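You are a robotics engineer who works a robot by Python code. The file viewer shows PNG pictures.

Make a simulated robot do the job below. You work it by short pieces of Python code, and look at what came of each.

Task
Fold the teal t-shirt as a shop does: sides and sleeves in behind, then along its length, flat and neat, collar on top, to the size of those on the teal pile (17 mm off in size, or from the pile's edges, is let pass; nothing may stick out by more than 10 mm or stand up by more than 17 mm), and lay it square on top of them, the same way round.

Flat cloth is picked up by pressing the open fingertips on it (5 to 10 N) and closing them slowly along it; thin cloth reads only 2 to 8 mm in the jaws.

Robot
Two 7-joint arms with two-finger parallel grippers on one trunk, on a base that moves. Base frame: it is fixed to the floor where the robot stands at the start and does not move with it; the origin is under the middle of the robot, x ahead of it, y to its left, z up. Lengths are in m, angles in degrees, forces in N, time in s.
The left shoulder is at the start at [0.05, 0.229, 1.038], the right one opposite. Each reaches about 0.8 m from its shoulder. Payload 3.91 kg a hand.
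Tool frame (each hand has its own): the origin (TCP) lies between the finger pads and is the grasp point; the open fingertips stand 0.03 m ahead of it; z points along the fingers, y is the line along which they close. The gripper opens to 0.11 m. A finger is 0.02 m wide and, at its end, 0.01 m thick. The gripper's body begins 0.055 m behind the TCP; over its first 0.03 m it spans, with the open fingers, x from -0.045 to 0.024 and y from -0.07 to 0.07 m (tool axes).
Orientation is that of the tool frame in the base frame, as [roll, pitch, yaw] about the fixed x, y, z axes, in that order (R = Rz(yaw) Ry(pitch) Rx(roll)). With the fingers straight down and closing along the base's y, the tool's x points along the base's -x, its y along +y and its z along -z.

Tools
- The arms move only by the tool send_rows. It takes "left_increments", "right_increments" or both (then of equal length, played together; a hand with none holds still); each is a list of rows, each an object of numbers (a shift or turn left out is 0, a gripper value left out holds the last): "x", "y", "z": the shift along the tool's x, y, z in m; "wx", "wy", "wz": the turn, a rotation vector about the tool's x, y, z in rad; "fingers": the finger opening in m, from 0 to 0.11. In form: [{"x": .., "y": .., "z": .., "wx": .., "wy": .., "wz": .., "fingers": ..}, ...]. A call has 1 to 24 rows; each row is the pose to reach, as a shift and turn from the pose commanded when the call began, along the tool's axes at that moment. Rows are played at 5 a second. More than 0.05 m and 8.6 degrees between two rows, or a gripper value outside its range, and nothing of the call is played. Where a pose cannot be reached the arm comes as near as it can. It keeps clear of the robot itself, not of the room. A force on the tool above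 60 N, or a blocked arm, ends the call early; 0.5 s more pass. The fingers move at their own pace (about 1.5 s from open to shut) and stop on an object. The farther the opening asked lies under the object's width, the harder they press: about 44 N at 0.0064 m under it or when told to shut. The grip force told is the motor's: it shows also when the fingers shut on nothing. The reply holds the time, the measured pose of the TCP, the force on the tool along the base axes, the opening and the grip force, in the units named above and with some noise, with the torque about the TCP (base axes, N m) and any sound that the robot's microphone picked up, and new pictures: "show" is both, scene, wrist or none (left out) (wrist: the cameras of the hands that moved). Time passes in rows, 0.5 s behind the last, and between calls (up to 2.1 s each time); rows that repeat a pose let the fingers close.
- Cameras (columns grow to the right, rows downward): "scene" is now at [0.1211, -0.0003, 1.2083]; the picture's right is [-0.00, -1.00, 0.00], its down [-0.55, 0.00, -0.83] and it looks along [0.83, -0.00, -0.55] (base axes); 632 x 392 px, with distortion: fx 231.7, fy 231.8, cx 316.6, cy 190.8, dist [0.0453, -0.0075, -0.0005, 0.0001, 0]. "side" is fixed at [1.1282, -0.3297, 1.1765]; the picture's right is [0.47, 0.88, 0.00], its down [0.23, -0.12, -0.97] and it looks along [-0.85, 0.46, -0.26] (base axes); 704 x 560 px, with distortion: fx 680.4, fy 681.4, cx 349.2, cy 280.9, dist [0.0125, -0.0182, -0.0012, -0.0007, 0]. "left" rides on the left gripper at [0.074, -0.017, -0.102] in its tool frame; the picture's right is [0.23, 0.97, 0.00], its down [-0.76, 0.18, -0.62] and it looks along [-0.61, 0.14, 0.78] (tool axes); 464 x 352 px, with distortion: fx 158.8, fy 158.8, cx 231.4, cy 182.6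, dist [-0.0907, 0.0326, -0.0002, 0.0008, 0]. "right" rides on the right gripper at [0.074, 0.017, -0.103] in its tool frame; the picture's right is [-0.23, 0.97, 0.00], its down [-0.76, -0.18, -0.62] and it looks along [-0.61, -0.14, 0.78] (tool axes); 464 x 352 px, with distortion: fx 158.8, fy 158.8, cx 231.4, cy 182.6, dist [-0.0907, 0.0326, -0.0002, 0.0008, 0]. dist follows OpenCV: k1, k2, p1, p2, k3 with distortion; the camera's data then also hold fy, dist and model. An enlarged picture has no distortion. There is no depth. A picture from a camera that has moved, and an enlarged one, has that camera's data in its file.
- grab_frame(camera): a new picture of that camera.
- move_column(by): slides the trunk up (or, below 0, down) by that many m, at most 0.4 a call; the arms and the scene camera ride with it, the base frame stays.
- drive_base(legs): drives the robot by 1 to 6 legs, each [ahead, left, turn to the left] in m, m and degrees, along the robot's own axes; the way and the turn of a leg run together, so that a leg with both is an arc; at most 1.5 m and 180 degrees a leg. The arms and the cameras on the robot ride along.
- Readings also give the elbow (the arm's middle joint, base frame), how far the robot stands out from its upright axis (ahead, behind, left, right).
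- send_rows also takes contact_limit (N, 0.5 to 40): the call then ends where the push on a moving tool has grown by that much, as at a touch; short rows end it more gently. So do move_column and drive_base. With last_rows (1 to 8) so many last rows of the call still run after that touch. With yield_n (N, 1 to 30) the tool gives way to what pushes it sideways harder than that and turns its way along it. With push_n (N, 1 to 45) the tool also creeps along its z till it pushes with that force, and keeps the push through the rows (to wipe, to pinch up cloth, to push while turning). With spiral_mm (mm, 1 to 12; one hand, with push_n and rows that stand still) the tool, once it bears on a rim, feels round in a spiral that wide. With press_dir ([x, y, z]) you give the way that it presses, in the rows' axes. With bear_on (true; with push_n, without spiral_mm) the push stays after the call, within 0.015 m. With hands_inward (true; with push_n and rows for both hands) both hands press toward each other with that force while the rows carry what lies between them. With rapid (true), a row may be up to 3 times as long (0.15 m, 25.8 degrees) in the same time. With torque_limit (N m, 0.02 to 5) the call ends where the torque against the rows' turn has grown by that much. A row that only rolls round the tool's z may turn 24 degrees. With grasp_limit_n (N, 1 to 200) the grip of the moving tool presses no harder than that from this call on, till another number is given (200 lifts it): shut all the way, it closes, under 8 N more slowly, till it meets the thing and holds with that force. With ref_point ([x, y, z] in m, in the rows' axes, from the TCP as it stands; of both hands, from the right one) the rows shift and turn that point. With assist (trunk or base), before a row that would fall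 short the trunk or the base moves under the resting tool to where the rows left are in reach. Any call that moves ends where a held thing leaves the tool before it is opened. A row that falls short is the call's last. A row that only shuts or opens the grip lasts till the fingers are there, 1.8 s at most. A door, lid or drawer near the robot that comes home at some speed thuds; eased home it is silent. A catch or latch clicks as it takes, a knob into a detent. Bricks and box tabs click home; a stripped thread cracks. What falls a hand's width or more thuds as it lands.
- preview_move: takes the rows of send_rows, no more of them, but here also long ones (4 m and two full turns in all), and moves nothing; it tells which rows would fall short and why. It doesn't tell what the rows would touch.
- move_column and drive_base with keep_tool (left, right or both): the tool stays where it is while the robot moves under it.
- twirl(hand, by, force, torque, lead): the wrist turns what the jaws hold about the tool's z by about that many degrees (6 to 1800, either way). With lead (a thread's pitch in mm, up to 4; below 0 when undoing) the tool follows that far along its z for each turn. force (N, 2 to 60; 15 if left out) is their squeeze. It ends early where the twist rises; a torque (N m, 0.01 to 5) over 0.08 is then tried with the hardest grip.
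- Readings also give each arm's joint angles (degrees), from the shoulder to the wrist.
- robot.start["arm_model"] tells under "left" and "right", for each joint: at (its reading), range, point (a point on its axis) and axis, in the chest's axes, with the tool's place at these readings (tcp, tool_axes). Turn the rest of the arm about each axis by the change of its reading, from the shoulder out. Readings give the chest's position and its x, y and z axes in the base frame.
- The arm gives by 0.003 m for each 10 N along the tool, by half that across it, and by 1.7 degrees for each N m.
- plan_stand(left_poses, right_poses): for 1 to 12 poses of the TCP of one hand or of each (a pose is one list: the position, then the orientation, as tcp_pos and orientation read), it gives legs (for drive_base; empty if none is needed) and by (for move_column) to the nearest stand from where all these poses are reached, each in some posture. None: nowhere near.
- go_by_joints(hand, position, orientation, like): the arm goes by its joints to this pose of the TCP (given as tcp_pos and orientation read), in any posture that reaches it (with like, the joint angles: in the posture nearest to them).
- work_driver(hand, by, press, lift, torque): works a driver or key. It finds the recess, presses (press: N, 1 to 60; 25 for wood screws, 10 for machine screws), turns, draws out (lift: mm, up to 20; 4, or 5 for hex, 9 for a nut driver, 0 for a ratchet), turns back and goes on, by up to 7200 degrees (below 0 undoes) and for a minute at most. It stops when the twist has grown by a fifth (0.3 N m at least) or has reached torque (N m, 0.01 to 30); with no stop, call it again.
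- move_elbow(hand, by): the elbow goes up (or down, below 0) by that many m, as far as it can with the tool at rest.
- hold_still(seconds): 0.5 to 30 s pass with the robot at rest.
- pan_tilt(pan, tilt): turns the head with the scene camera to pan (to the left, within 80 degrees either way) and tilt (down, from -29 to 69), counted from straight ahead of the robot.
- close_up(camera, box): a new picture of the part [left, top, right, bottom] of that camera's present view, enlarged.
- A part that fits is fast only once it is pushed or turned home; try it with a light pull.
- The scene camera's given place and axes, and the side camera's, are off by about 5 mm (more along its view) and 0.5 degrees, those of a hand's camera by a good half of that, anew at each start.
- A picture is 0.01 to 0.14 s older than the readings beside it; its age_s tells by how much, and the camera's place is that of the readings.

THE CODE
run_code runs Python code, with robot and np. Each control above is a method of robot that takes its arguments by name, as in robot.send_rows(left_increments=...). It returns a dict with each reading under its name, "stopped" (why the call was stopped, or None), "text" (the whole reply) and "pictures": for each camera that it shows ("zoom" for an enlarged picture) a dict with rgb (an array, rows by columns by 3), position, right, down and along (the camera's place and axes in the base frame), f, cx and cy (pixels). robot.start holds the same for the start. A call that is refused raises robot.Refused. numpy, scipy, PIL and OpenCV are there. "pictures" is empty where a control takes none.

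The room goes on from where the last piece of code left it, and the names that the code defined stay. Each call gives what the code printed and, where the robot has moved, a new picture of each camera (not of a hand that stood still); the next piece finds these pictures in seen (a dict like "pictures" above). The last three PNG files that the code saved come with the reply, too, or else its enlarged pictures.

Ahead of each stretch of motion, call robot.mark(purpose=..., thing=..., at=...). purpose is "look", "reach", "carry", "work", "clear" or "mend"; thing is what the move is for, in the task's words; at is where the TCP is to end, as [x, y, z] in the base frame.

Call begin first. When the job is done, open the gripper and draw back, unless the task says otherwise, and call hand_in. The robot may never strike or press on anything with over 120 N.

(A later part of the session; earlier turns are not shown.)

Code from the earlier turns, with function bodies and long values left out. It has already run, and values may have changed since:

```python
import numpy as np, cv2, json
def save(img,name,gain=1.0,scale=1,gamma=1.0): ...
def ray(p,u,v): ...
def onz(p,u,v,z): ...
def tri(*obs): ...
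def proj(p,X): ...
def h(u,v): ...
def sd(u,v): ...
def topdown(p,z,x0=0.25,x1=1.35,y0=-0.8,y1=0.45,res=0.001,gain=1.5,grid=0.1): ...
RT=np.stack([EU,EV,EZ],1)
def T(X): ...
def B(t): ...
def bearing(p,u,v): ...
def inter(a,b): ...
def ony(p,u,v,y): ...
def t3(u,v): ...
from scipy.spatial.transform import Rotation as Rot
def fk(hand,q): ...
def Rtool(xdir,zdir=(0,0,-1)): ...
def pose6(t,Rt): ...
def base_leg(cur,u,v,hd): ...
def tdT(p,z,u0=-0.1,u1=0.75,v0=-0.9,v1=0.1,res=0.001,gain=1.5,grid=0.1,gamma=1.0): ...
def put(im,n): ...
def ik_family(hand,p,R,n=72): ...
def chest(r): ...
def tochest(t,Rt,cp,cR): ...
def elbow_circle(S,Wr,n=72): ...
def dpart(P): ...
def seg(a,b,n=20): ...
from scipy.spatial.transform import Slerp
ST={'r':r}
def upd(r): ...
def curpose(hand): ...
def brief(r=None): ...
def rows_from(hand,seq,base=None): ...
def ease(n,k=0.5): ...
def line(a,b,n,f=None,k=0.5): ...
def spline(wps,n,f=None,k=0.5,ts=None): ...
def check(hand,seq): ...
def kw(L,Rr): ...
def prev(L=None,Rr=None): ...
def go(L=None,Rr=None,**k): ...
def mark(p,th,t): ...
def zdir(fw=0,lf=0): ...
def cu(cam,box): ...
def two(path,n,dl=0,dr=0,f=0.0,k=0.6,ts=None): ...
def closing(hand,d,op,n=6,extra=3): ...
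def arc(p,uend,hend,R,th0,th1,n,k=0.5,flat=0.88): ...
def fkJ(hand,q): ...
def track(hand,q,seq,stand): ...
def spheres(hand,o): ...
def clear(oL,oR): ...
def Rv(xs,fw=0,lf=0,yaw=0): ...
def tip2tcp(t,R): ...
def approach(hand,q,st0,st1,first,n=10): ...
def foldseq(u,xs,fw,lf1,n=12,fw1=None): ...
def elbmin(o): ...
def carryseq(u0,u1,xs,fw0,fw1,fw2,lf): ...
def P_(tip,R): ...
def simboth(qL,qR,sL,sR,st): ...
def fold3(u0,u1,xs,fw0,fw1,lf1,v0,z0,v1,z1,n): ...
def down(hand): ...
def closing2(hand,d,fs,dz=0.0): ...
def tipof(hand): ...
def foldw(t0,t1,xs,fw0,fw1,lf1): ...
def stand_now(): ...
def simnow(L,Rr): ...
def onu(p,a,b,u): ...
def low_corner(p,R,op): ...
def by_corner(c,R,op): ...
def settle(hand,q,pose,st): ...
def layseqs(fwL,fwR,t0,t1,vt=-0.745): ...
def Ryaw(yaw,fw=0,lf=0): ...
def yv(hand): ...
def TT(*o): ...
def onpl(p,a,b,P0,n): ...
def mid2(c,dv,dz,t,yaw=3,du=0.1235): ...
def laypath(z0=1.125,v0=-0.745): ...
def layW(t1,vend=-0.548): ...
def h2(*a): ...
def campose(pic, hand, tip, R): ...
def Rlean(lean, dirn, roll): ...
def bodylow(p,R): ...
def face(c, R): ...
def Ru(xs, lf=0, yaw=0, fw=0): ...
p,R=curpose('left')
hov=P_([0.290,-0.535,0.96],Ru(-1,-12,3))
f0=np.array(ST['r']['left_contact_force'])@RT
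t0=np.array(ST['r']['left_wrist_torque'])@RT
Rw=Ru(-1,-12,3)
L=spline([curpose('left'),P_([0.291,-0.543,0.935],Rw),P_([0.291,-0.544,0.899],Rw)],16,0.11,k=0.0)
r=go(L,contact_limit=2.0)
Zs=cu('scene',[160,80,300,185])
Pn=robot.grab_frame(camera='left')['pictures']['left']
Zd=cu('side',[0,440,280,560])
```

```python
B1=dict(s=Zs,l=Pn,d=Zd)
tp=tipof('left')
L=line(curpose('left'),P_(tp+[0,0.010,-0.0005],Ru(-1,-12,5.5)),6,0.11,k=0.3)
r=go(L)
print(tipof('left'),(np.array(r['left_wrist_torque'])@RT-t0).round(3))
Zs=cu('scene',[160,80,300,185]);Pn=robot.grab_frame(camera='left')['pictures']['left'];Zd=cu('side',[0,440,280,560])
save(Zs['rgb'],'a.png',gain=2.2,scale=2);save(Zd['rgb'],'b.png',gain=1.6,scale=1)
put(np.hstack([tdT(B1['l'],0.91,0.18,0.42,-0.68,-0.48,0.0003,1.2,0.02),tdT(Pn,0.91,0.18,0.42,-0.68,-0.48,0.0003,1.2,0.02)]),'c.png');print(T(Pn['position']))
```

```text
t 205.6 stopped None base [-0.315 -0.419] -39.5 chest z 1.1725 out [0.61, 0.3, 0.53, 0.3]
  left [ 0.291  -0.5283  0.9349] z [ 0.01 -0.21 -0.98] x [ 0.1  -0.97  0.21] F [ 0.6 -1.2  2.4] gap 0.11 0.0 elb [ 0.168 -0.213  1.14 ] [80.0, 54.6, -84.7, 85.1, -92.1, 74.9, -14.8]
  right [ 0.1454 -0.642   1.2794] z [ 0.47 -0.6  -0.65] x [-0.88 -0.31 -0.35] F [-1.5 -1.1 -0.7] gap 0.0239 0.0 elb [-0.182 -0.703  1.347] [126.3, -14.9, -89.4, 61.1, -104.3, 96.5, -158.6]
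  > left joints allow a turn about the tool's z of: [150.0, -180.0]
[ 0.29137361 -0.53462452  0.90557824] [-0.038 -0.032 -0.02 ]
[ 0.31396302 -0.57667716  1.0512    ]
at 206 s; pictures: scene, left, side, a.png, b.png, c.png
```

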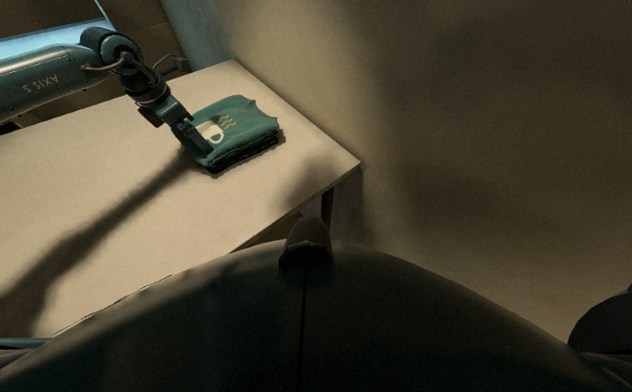

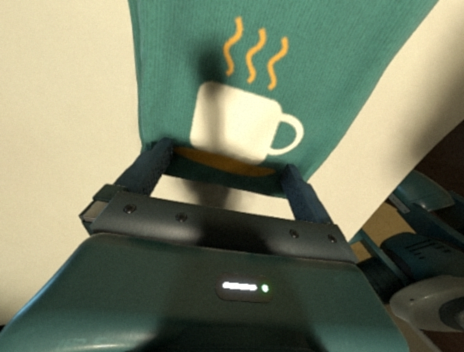

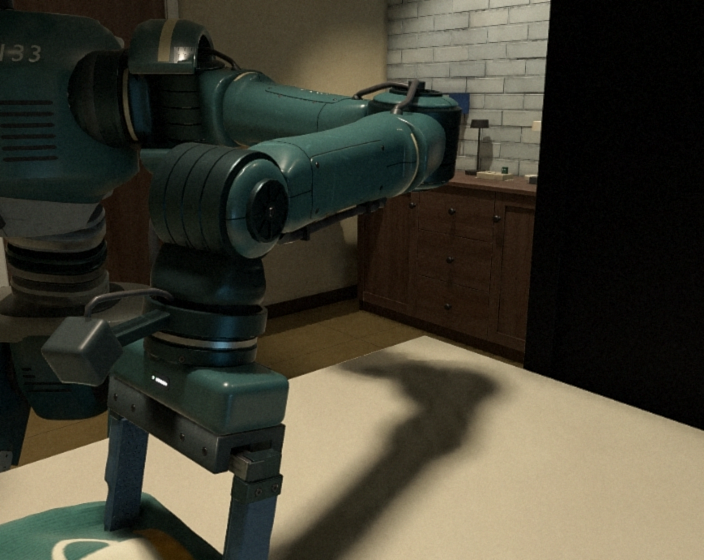

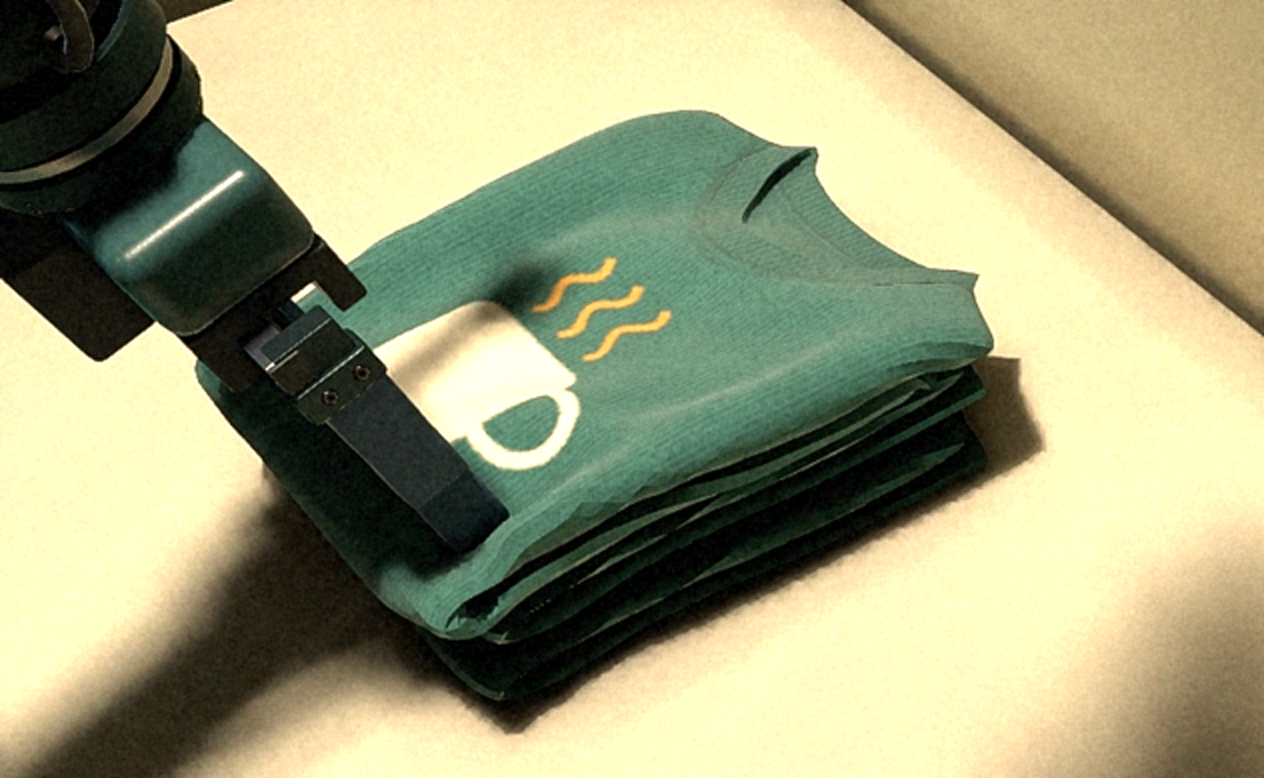

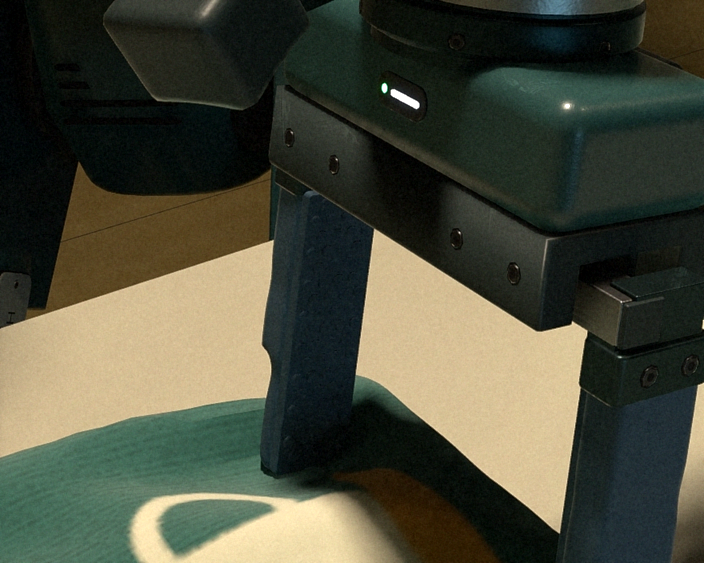

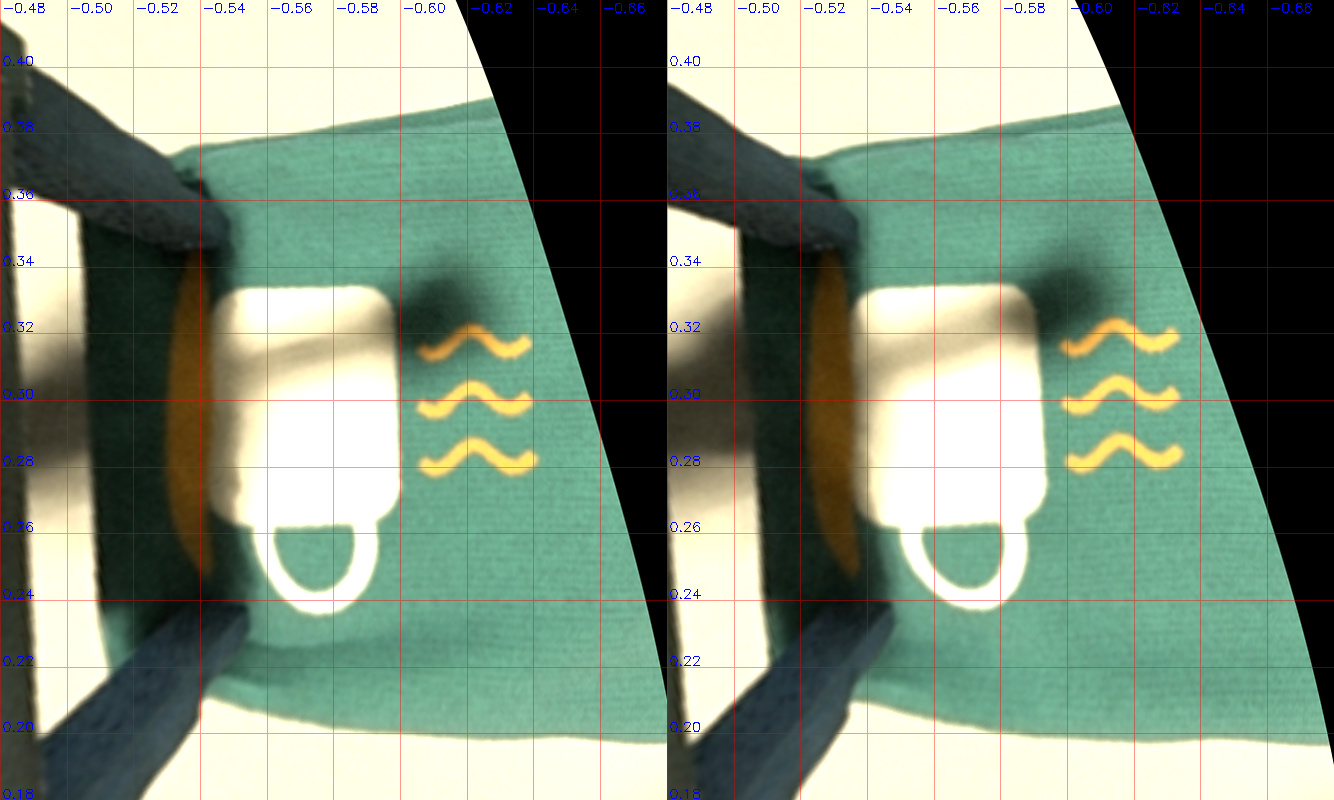

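```python
B2=dict(s=Zs,l=Pn,d=Zd)
L=line(curpose('left'),P_([0.2925,-0.5280,0.9035],Ru(-1,-3,10)),6,0.11,k=0.3)
r=go(L,contact_limit=6)
print(tipof('left'),(np.array(r['left_wrist_torque'])@RT-t0).round(3))
Zs=cu('scene',[160,80,300,185]);Pn=robot.grab_frame(camera='left')['pictures']['left'];Zd=cu('side',[0,440,280,560])
save(Zs['rgb'],'a.png',gain=2.2,scale=2);save(Zd['rgb'],'b.png',gain=1.6,scale=1)
put(np.hstack([tdT(B2['l'],0.91,0.18,0.42,-0.68,-0.48,0.0003,1.2,0.02),tdT(Pn,0.91,0.18,0.42,-0.68,-0.48,0.0003,1.2,0.02)]),'c.png');print(T(Pn['position']))
```

```text
t 207.4 stopped None base [-0.315 -0.419] -39.5 chest z 1.1725 out [0.63, 0.3, 0.51, 0.3]
  left [ 0.2917 -0.5261  0.9337] z [ 0.01 -0.05 -1.  ] x [ 0.17 -0.98  0.05] F [ 0.4 -1.6  3. ] gap 0.11 0.1 elb [ 0.173 -0.241  1.145] [82.4, 49.5, -87.2, 80.4, -93.8, 83.5, -9.4]
  right [ 0.1453 -0.6419  1.2795] z [ 0.47 -0.6  -0.65] x [-0.88 -0.31 -0.35] F [-1.3 -1.1 -0.9] gap 0.0239 0.1 elb [-0.182 -0.703  1.347] [126.3, -14.9, -89.4, 61.1, -104.3, 96.5, -158.5]
  > left joints allow a turn about the tool's z of: [160.0, -180.0]
[ 0.29185416 -0.52749458  0.90373335] [-0.043  0.081  0.   ]
[ 0.32123421 -0.590906    1.0402    ]
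at 207 s; pictures: scene, left, side, a.png, b.png, c.png
```

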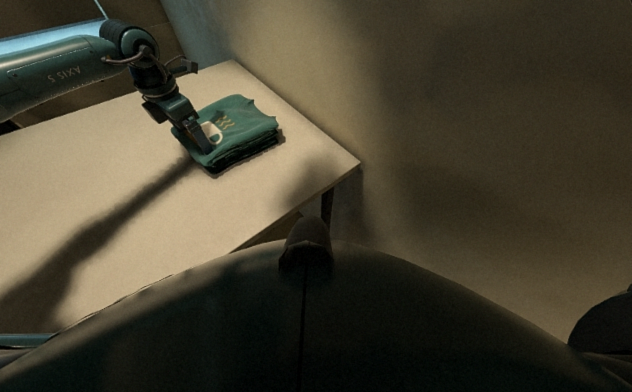

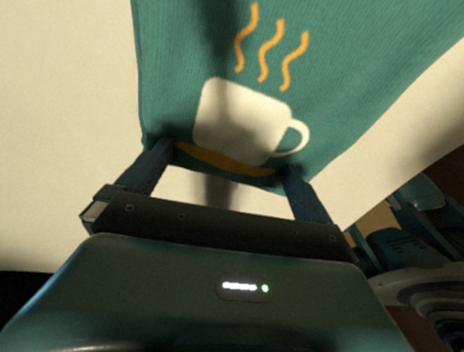

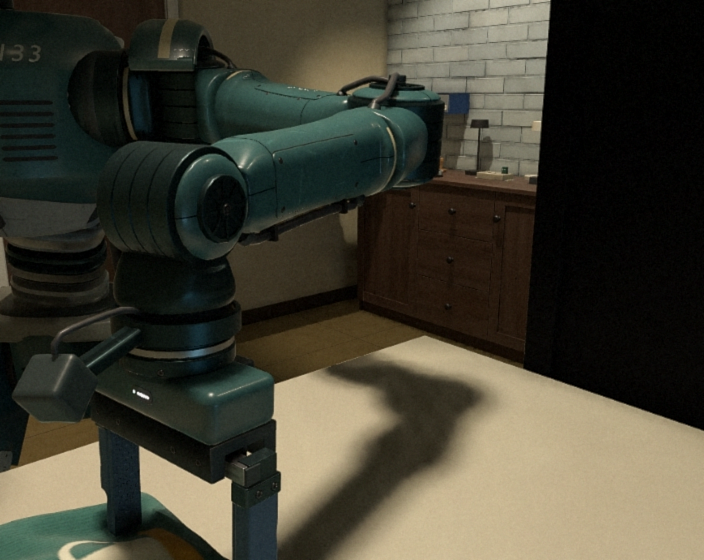

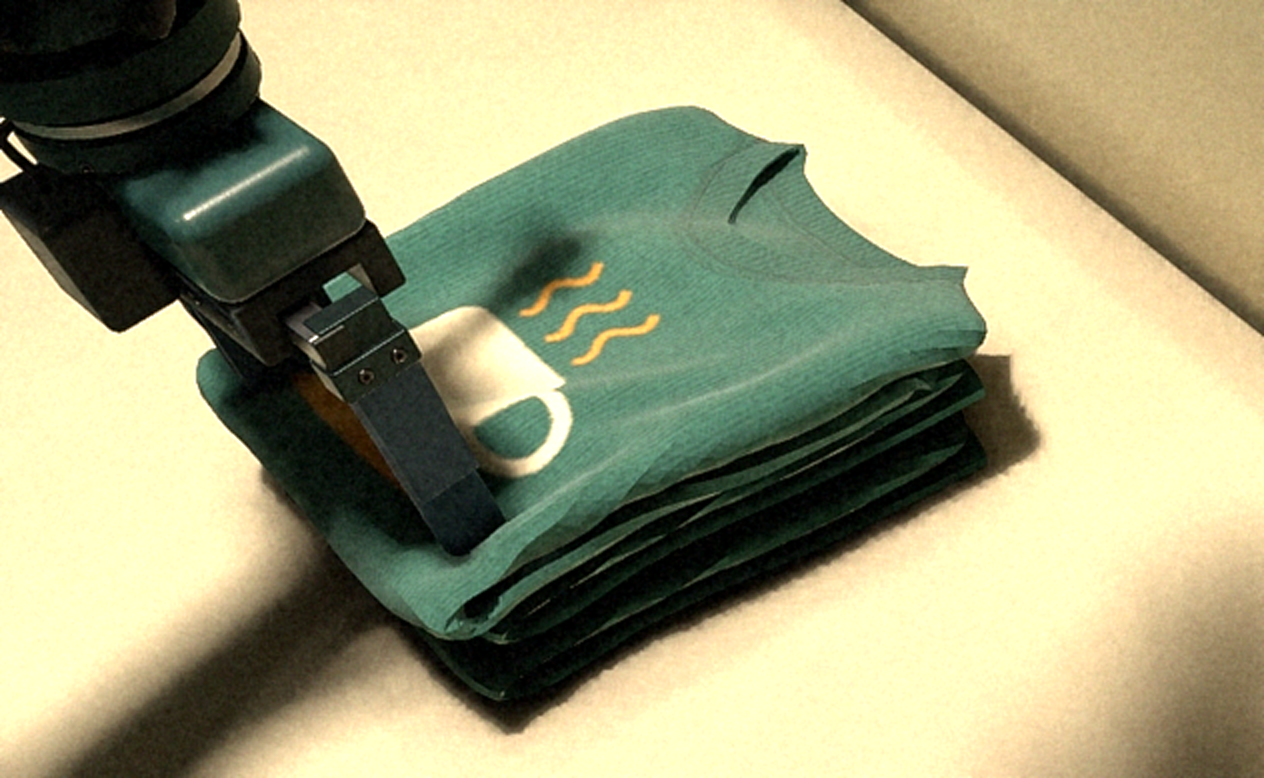

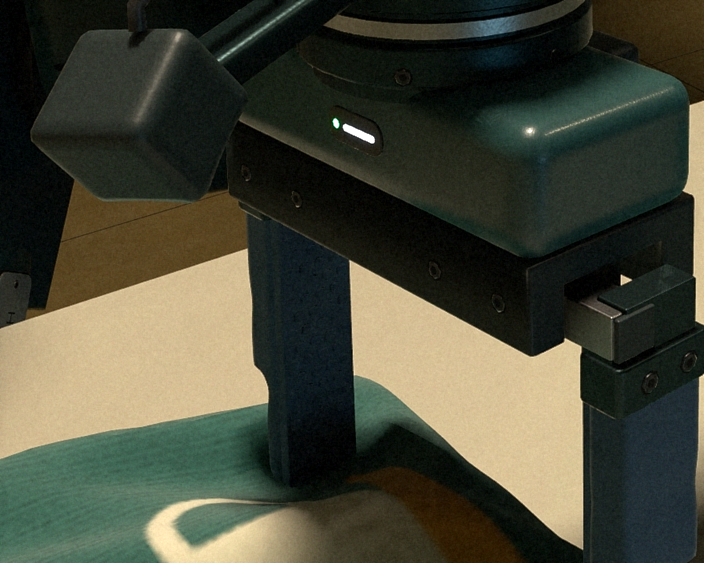

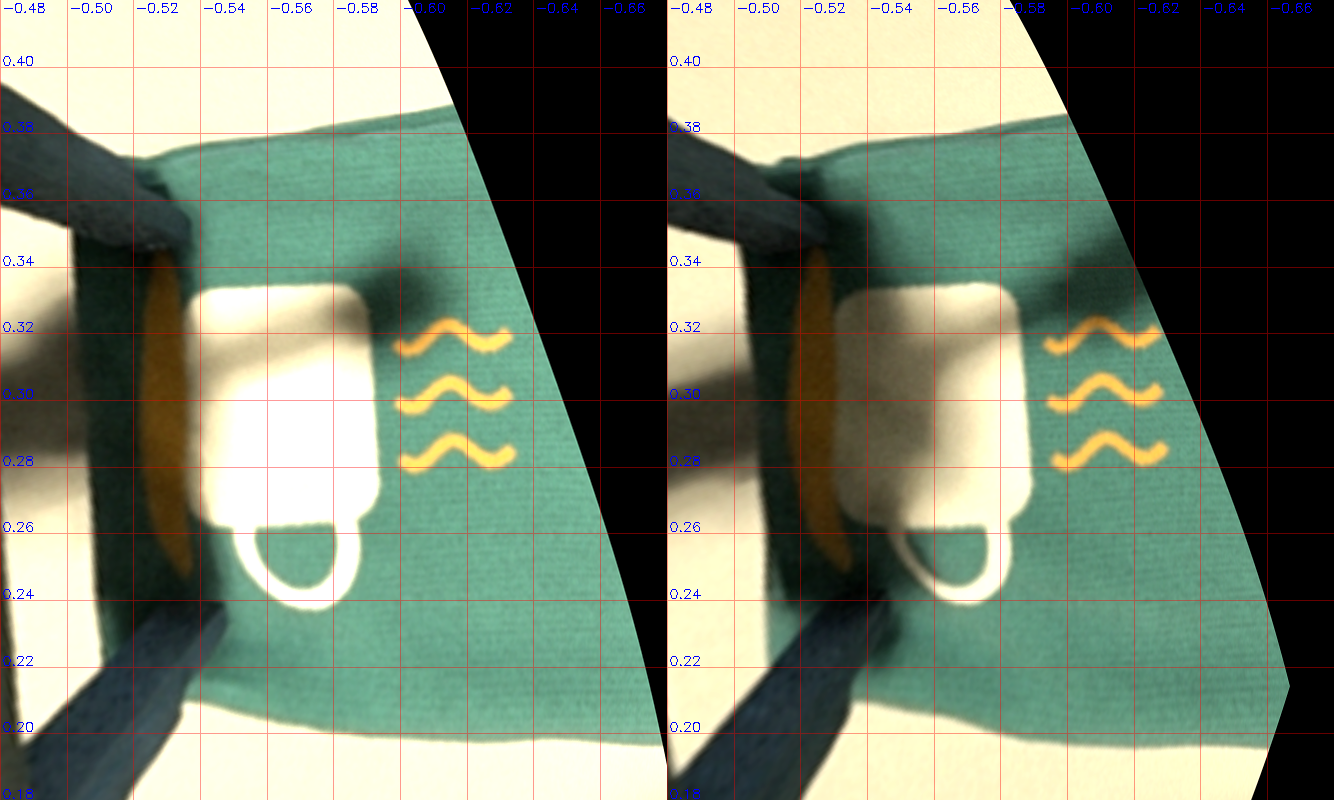

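```python
p,R=curpose('left')
end=P_([0.295,-0.625,1.02],Ru(-1,-18,3))
L=spline([(p,R),(p+[0,0,0.03],R),end],12,0.11,k=0.6,ts=[0,0.33,1])
qL,qR=simnow(L,[curpose('right')]*12)
r=go(L)
Zs=cu('scene',[160,80,300,185]);Pn=robot.grab_frame(camera='left')['pictures']['left'];Zd=cu('side',[0,440,280,560]);Zl=cu('left',[130,20,350,200])
save(Zs['rgb'],'a.png',gain=2.2,scale=2);save(Zd['rgb'],'b.png',gain=1.6,scale=1)
put(tdT(Zl,0.905,0.16,0.44,-0.78,-0.48,0.0003,1.3,0.02),'c.png');print(T(Pn['position']))
```

```text
err 0.0 0.001 {'arms': 0.121, 'part': 0.174, 'wall': 0.074, 'table': 0.096, 'chest': 0.105}
  qL [ 90.  42. -80.  73. -88.  83. -16.] elb [ 0.18 -0.28  1.18]  qR [ 126.  -15.  -89.   61. -104.   96. -158.] elb [-0.18 -0.7   1.35]
t 210.8 stopped None base [-0.315 -0.419] -39.5 chest z 1.1724 out [0.66, 0.3, 0.49, 0.3]
  left [ 0.2954 -0.6153  1.0475] z [ 0.02 -0.31 -0.95] x [ 0.05 -0.95  0.31] F [0.7 0.1 0.3] gap 0.11 0.0 elb [ 0.176 -0.284  1.175] [89.6, 41.8, -78.7, 73.2, -88.5, 83.0, -16.1]
  right [ 0.1456 -0.6417  1.2793] z [ 0.47 -0.6  -0.65] x [-0.88 -0.31 -0.35] F [-1.3 -0.9 -0.8] gap 0.0239 0.1 elb [-0.182 -0.703  1.347] [126.3, -14.9, -89.4, 61.1, -104.3, 96.5, -158.6]
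  > left joints allow a turn about the tool's z of: [150.0, -180.0]
[ 0.31467163 -0.65235429  1.1686    ]
at 211 s; pictures: scene, left, side, a.png, b.png, c.png
```

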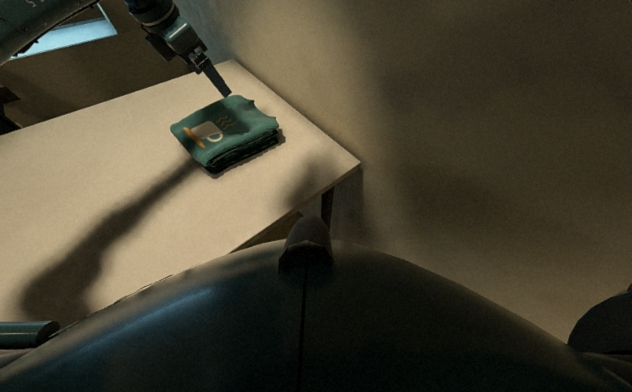

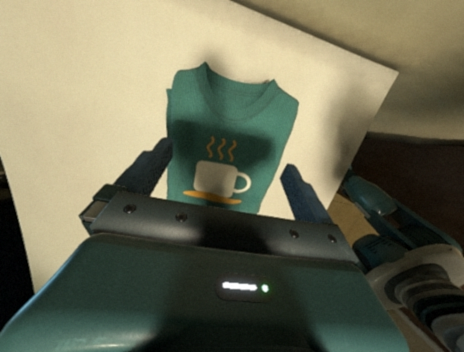

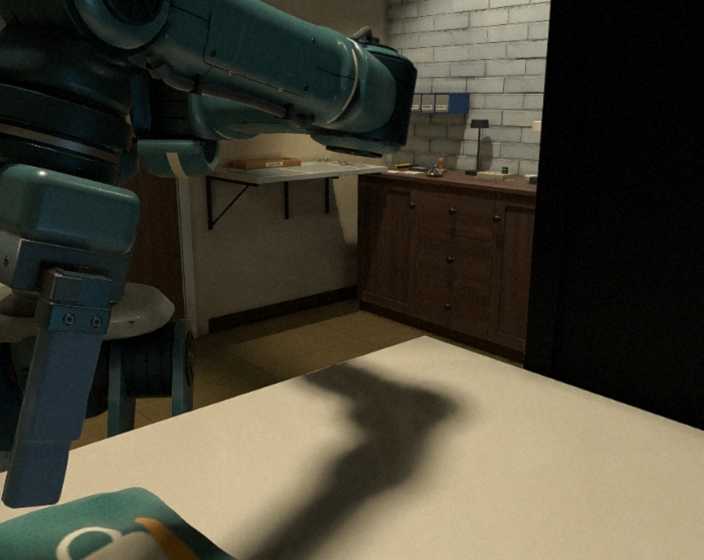

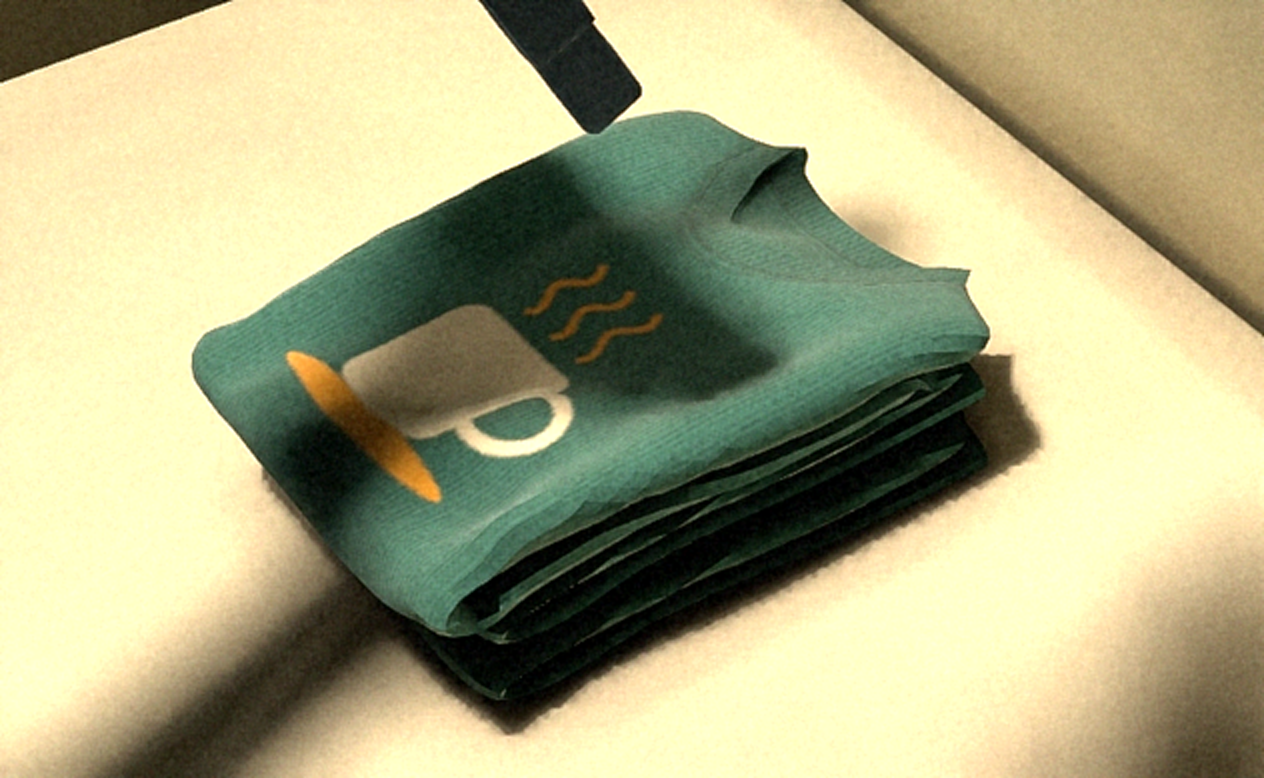

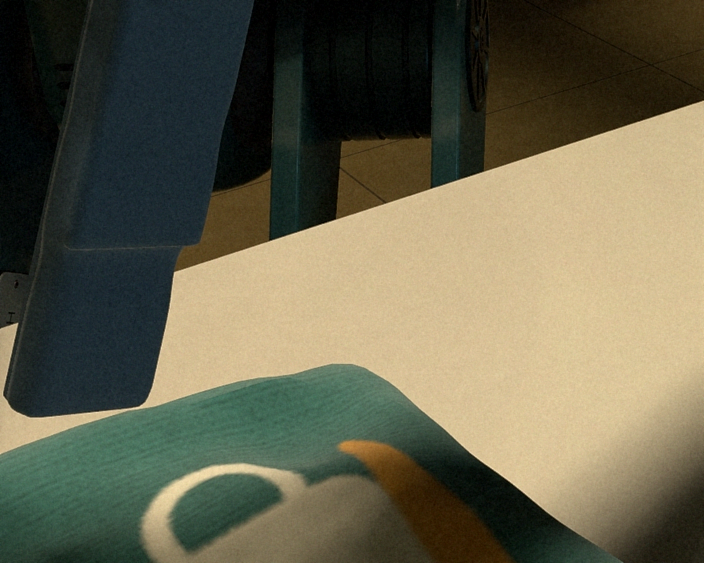

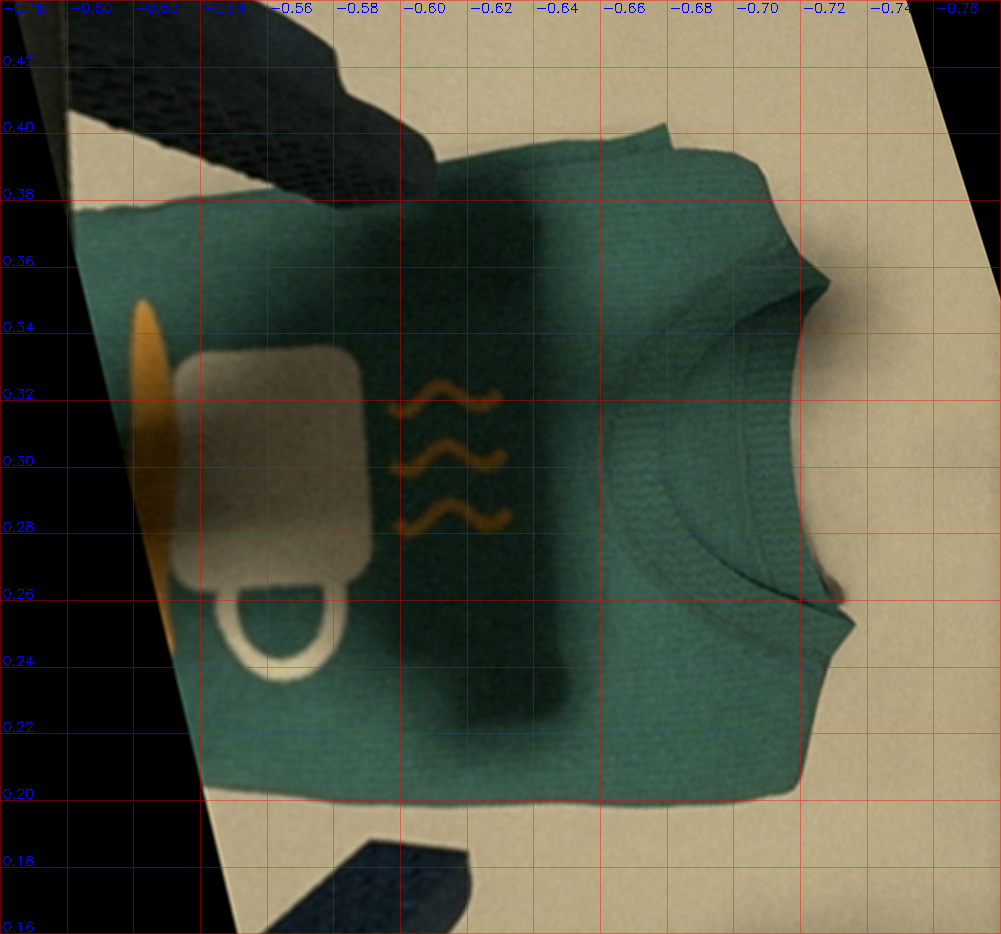

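```python
C1=dict(s=Zs,l=Zl,d=Zd,lf=Pn)
Prr=robot.grab_frame(camera='right')['pictures']['right']
put(np.hstack([tdT(Zs,0.908,0.16,0.44,-0.78,-0.48,0.0005,2.2,0.02),tdT(Prr,0.908,0.16,0.44,-0.78,-0.48,0.0005,1.6,0.02)]),'a.png')
Zs2=cu('scene',[165,120,240,182]);save(Zs2['rgb'],'b.png',gain=3,scale=2,gamma=0.8)
save(Zl['rgb'],'c.png',gain=1.5,scale=2)
print(T(Prr['position']))
```

```text
[ 0.03319313 -0.59138328  1.3092    ]
at 211 s; pictures: a.png, b.png, c.png
```

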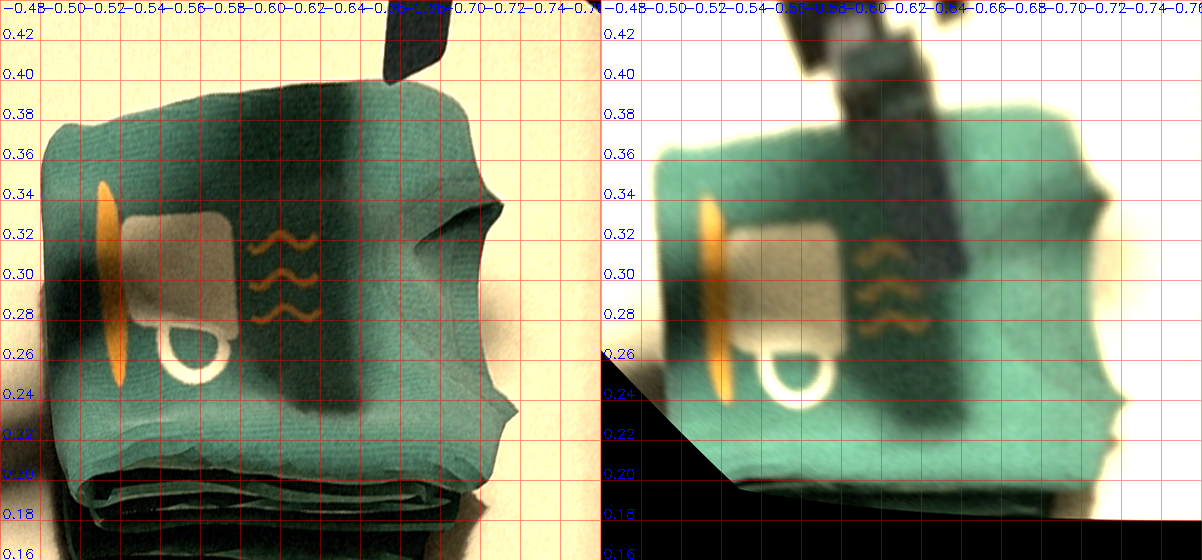

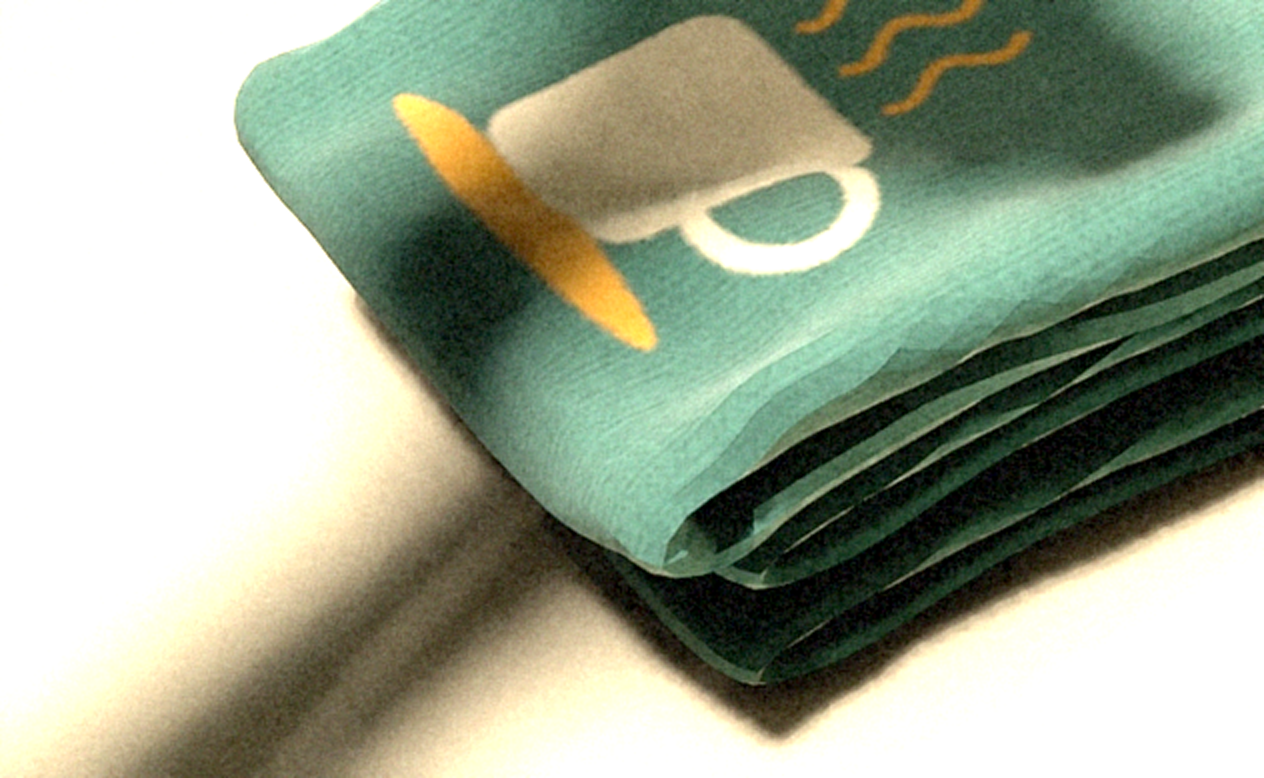

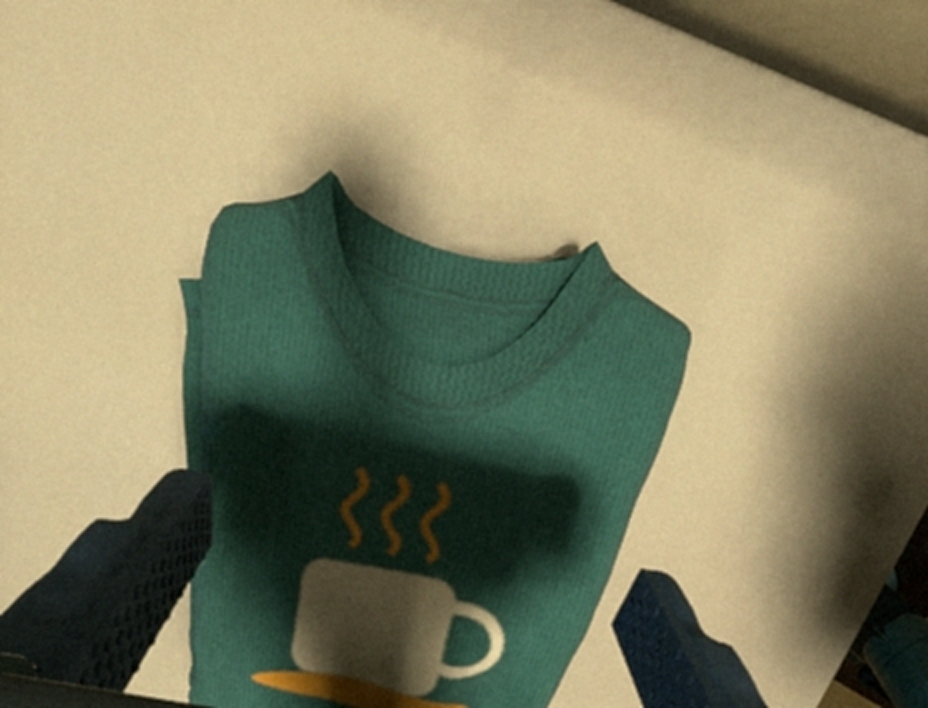

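```python
for fw,t in [(12,24),(15,18),(15,22),(18,15)]:
    Rf=Ru(-1,-t,4,fw)
    hov=by_corner([0.404,-0.672,0.918],Rf,0.0)
    L=spline([curpose('left'),by_corner([0.385,-0.665,0.96],Ru(-1,-(t+18)/2,4,fw*0.8),0.0),hov],10,0.0,k=0.7)
    print(fw,t,low_corner(np.zeros(3),Rf,0.0).round(4));qL,qR=simnow(L,[curpose('right')]*10)
    _=simboth(qL,qR,[by_corner([0.398,-0.672,0.9],Rf,0.0)],[curpose('right')],stand_now())
    print(bodylow(*by_corner([0.358,-0.672,0.897],Rf,0.0)).round(3))
```

```text
12 24 [-0.0033 -0.0039 -0.0328]
err 0.001 0.001 {'arms': 0.125, 'part': 0.229, 'wall': 0.074, 'table': 0.093, 'chest': 0.105}
  qL [ 82.  24. -80.  35. -96.  61. -34.] elb [ 0.16 -0.38  1.14]  qR [ 126.  -15.  -89.   61. -104.   96. -159.] elb [-0.18 -0.7   1.35]
err 0.0 0.001 {'arms': 0.165, 'part': 0.309, 'wall': 0.074, 'table': 0.075, 'chest': 0.105}
  qL [ 80.  25. -81.  37. -96.  60. -32.] elb [ 0.16 -0.37  1.13]  qR [ 126.  -15.  -89.   61. -104.   96. -159.] elb [-0.18 -0.7   1.35]
[ 0.278 -0.617  0.947]
15 18 [-0.0019 -0.0004 -0.0331]
err 0.001 0.001 {'arms': 0.124, 'part': 0.23, 'wall': 0.074, 'table': 0.093, 'chest': 0.105}
  qL [ 84.  20. -84.  32. -99.  64. -32.] elb [ 0.15 -0.4   1.14]  qR [ 126.  -15.  -89.   61. -104.   96. -159.] elb [-0.18 -0.7   1.35]
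err 0.0 0.001 {'arms': 0.145, 'part': 0.321, 'wall': 0.074, 'table': 0.075, 'chest': 0.105}
  qL [  82.   21.  -84.   34. -100.   63.  -30.] elb [ 0.15 -0.39  1.13]  qR [ 126.  -15.  -89.   61. -104.   96. -159.] elb [-0.18 -0.7   1.35]
[ 0.274 -0.624  0.95 ]
15 22 [-0.0017 -0.0027 -0.033 ]
err 0.001 0.001 {'arms': 0.125, 'part': 0.229, 'wall': 0.074, 'table': 0.091, 'chest': 0.105}
  qL [ 83.  24. -82.  38. -99.  61. -29.] elb [ 0.16 -0.38  1.14]  qR [ 126.  -15.  -89.   61. -104.   96. -159.] elb [-0.18 -0.7   1.35]
err 0.001 0.001 {'arms': 0.165, 'part': 0.308, 'wall': 0.074, 'table': 0.073, 'chest': 0.105}
  qL [  81.   25.  -83.   41. -100.   59.  -27.] elb [ 0.16 -0.37  1.13]  qR [ 126.  -15.  -89.   61. -104.   96. -159.] elb [-0.18 -0.7   1.35]
[ 0.274 -0.62   0.946]
18 15 [-0.0003  0.0015 -0.0331]
err 0.001 0.001 {'arms': 0.124, 'part': 0.23, 'wall': 0.074, 'table': 0.09, 'chest': 0.105}
  qL [  84.   19.  -86.   33. -103.   65.  -28.] elb [ 0.15 -0.4   1.14]  qR [ 126.  -15.  -89.   61. -104.   96. -159.] elb [-0.18 -0.7   1.35]
err 0.0 0.001 {'arms': 0.139, 'part': 0.325, 'wall': 0.074, 'table': 0.072, 'chest': 0.105}
  qL [  83.   20.  -86.   35. -104.   63.  -26.] elb [ 0.15 -0.4   1.14]  qR [ 126.  -15.  -89.   61. -104.   96. -159.] elb [-0.18 -0.7   1.35]
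[ 0.271 -0.628  0.948]
at 211 s; pictures: none, as the robot has not moved
```

```python
Rf=Ru(-1,-22,4,13)
hov=by_corner([0.406,-0.671,0.914],Rf,0.0)
L=spline([curpose('left'),by_corner([0.387,-0.665,0.96],Ru(-1,-20,4,10),0.0),hov],11,0.0,k=0.7)
mark('mend','far edge of the folded teal t-shirt',by_corner([0.360,-0.671,0.898],Rf,0.0)[0])
r=go(L)
W=[curpose('left'),by_corner([0.397,-0.671,0.903],Rf,0.0),by_corner([0.390,-0.671,0.898],Rf,0.0),by_corner([0.385,-0.671,0.892],Rf,0.0)]
L=spline(W,9,0.0,k=0.0)
r=go(L,contact_limit=2.0)
c=low_corner(*curpose('left'),0.0);print(c.round(4))
Zl=cu('left',[130,60,350,230]);save(Zl['rgb'],'a.png',gain=1.5,scale=2)
p,R=curpose('left')
L=[(p,R,0.0)]+line((p,R),(p+[0.361-c[0],0,0],R),10,0.0,k=0.2)
r=go(L,push_n=3.0,press_dir=down('left'))
print(low_corner(*curpose('left'),0.0).round(4))
Zl=cu('left',[130,60,350,230]);save(Zl['rgb'],'b.png',gain=1.5,scale=2)
Zs=cu('scene',[160,80,300,185]);save(Zs['rgb'],'c.png',gain=2.2,scale=2)
```

```text
t 213.5 stopped None base [-0.315 -0.419] -39.5 chest z 1.1725 out [0.75, 0.3, 0.38, 0.3]
  left [ 0.4084 -0.6681  0.9471] z [ 0.25 -0.34 -0.9 ] x [ 0.06 -0.93  0.37] F [0.7 0.2 0.9] gap 0.0 33.7 elb [ 0.154 -0.386  1.136] [82.4, 22.4, -81.2, 33.1, -97.0, 62.2, -34.1]
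  right [ 0.1456 -0.642   1.2793] z [ 0.47 -0.6  -0.65] x [-0.88 -0.31 -0.35] F [-1.2 -1.1 -0.9] gap 0.0239 0.0 elb [-0.182 -0.703  1.347] [126.3, -14.9, -89.4, 61.1, -104.3, 96.5, -158.6]
  > left joints allow a turn about the tool's z of: [140.0, -200.0]
t 215.8 stopped stopped in row 9 (left hand): the force on the tool changed by as much as was asked; the commanded pose now lies on the row's line, as far along as the tool got base [-0.315 -0.419] -39.5 chest z 1.1724 out [0.74, 0.3, 0.4, 0.3]
  left [ 0.3913 -0.6682  0.9301] z [ 0.25 -0.35 -0.9 ] x [ 0.07 -0.92  0.37] F [ 0.5 -0.1  1.5] gap 0.0 34.3 elb [ 0.159 -0.367  1.127] [80.4, 25.8, -82.4, 41.9, -98.8, 60.5, -27.4]
  right [ 0.1453 -0.6418  1.2794] z [ 0.47 -0.6  -0.65] x [-0.88 -0.31 -0.35] F [-1.  -1.  -0.8] gap 0.0239 0.1 elb [-0.182 -0.703  1.347] [126.3, -14.9, -89.4, 61.1, -104.3, 96.5, -158.6]
  > left joints allow a turn about the tool's z of: [140.0, -200.0]
  > stopped in row 9 (left hand): the force on the tool changed by as much as was asked; the commanded pose now lies on the row's line, as far along as the tool got
[ 0.3883 -0.671   0.8972]
t 218.4 stopped None base [-0.315 -0.419] -39.5 chest z 1.1725 out [0.72, 0.3, 0.43, 0.3]
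  left [ 0.3642 -0.6686  0.9296] z [ 0.25 -0.35 -0.9 ] x [ 0.07 -0.92  0.38] F [ 2.  -0.3  3.4] gap 0.0 34.1 elb [ 0.165 -0.344  1.126] [80.0, 30.2, -84.1, 54.0, -102.0, 60.5, -18.4]
  right [ 0.1454 -0.6419  1.2794] z [ 0.47 -0.6  -0.65] x [-0.88 -0.31 -0.35] F [-1.1 -1.  -0.7] gap 0.0239 0.1 elb [-0.182 -0.703  1.347] [126.3, -14.9, -89.4, 61.1, -104.3, 96.5, -158.5]
  > left joints allow a turn about the tool's z of: [150.0, -190.0]
[ 0.3614 -0.6714  0.8967]
at 219 s; pictures: scene, left, side, a.png, b.png, c.png
```

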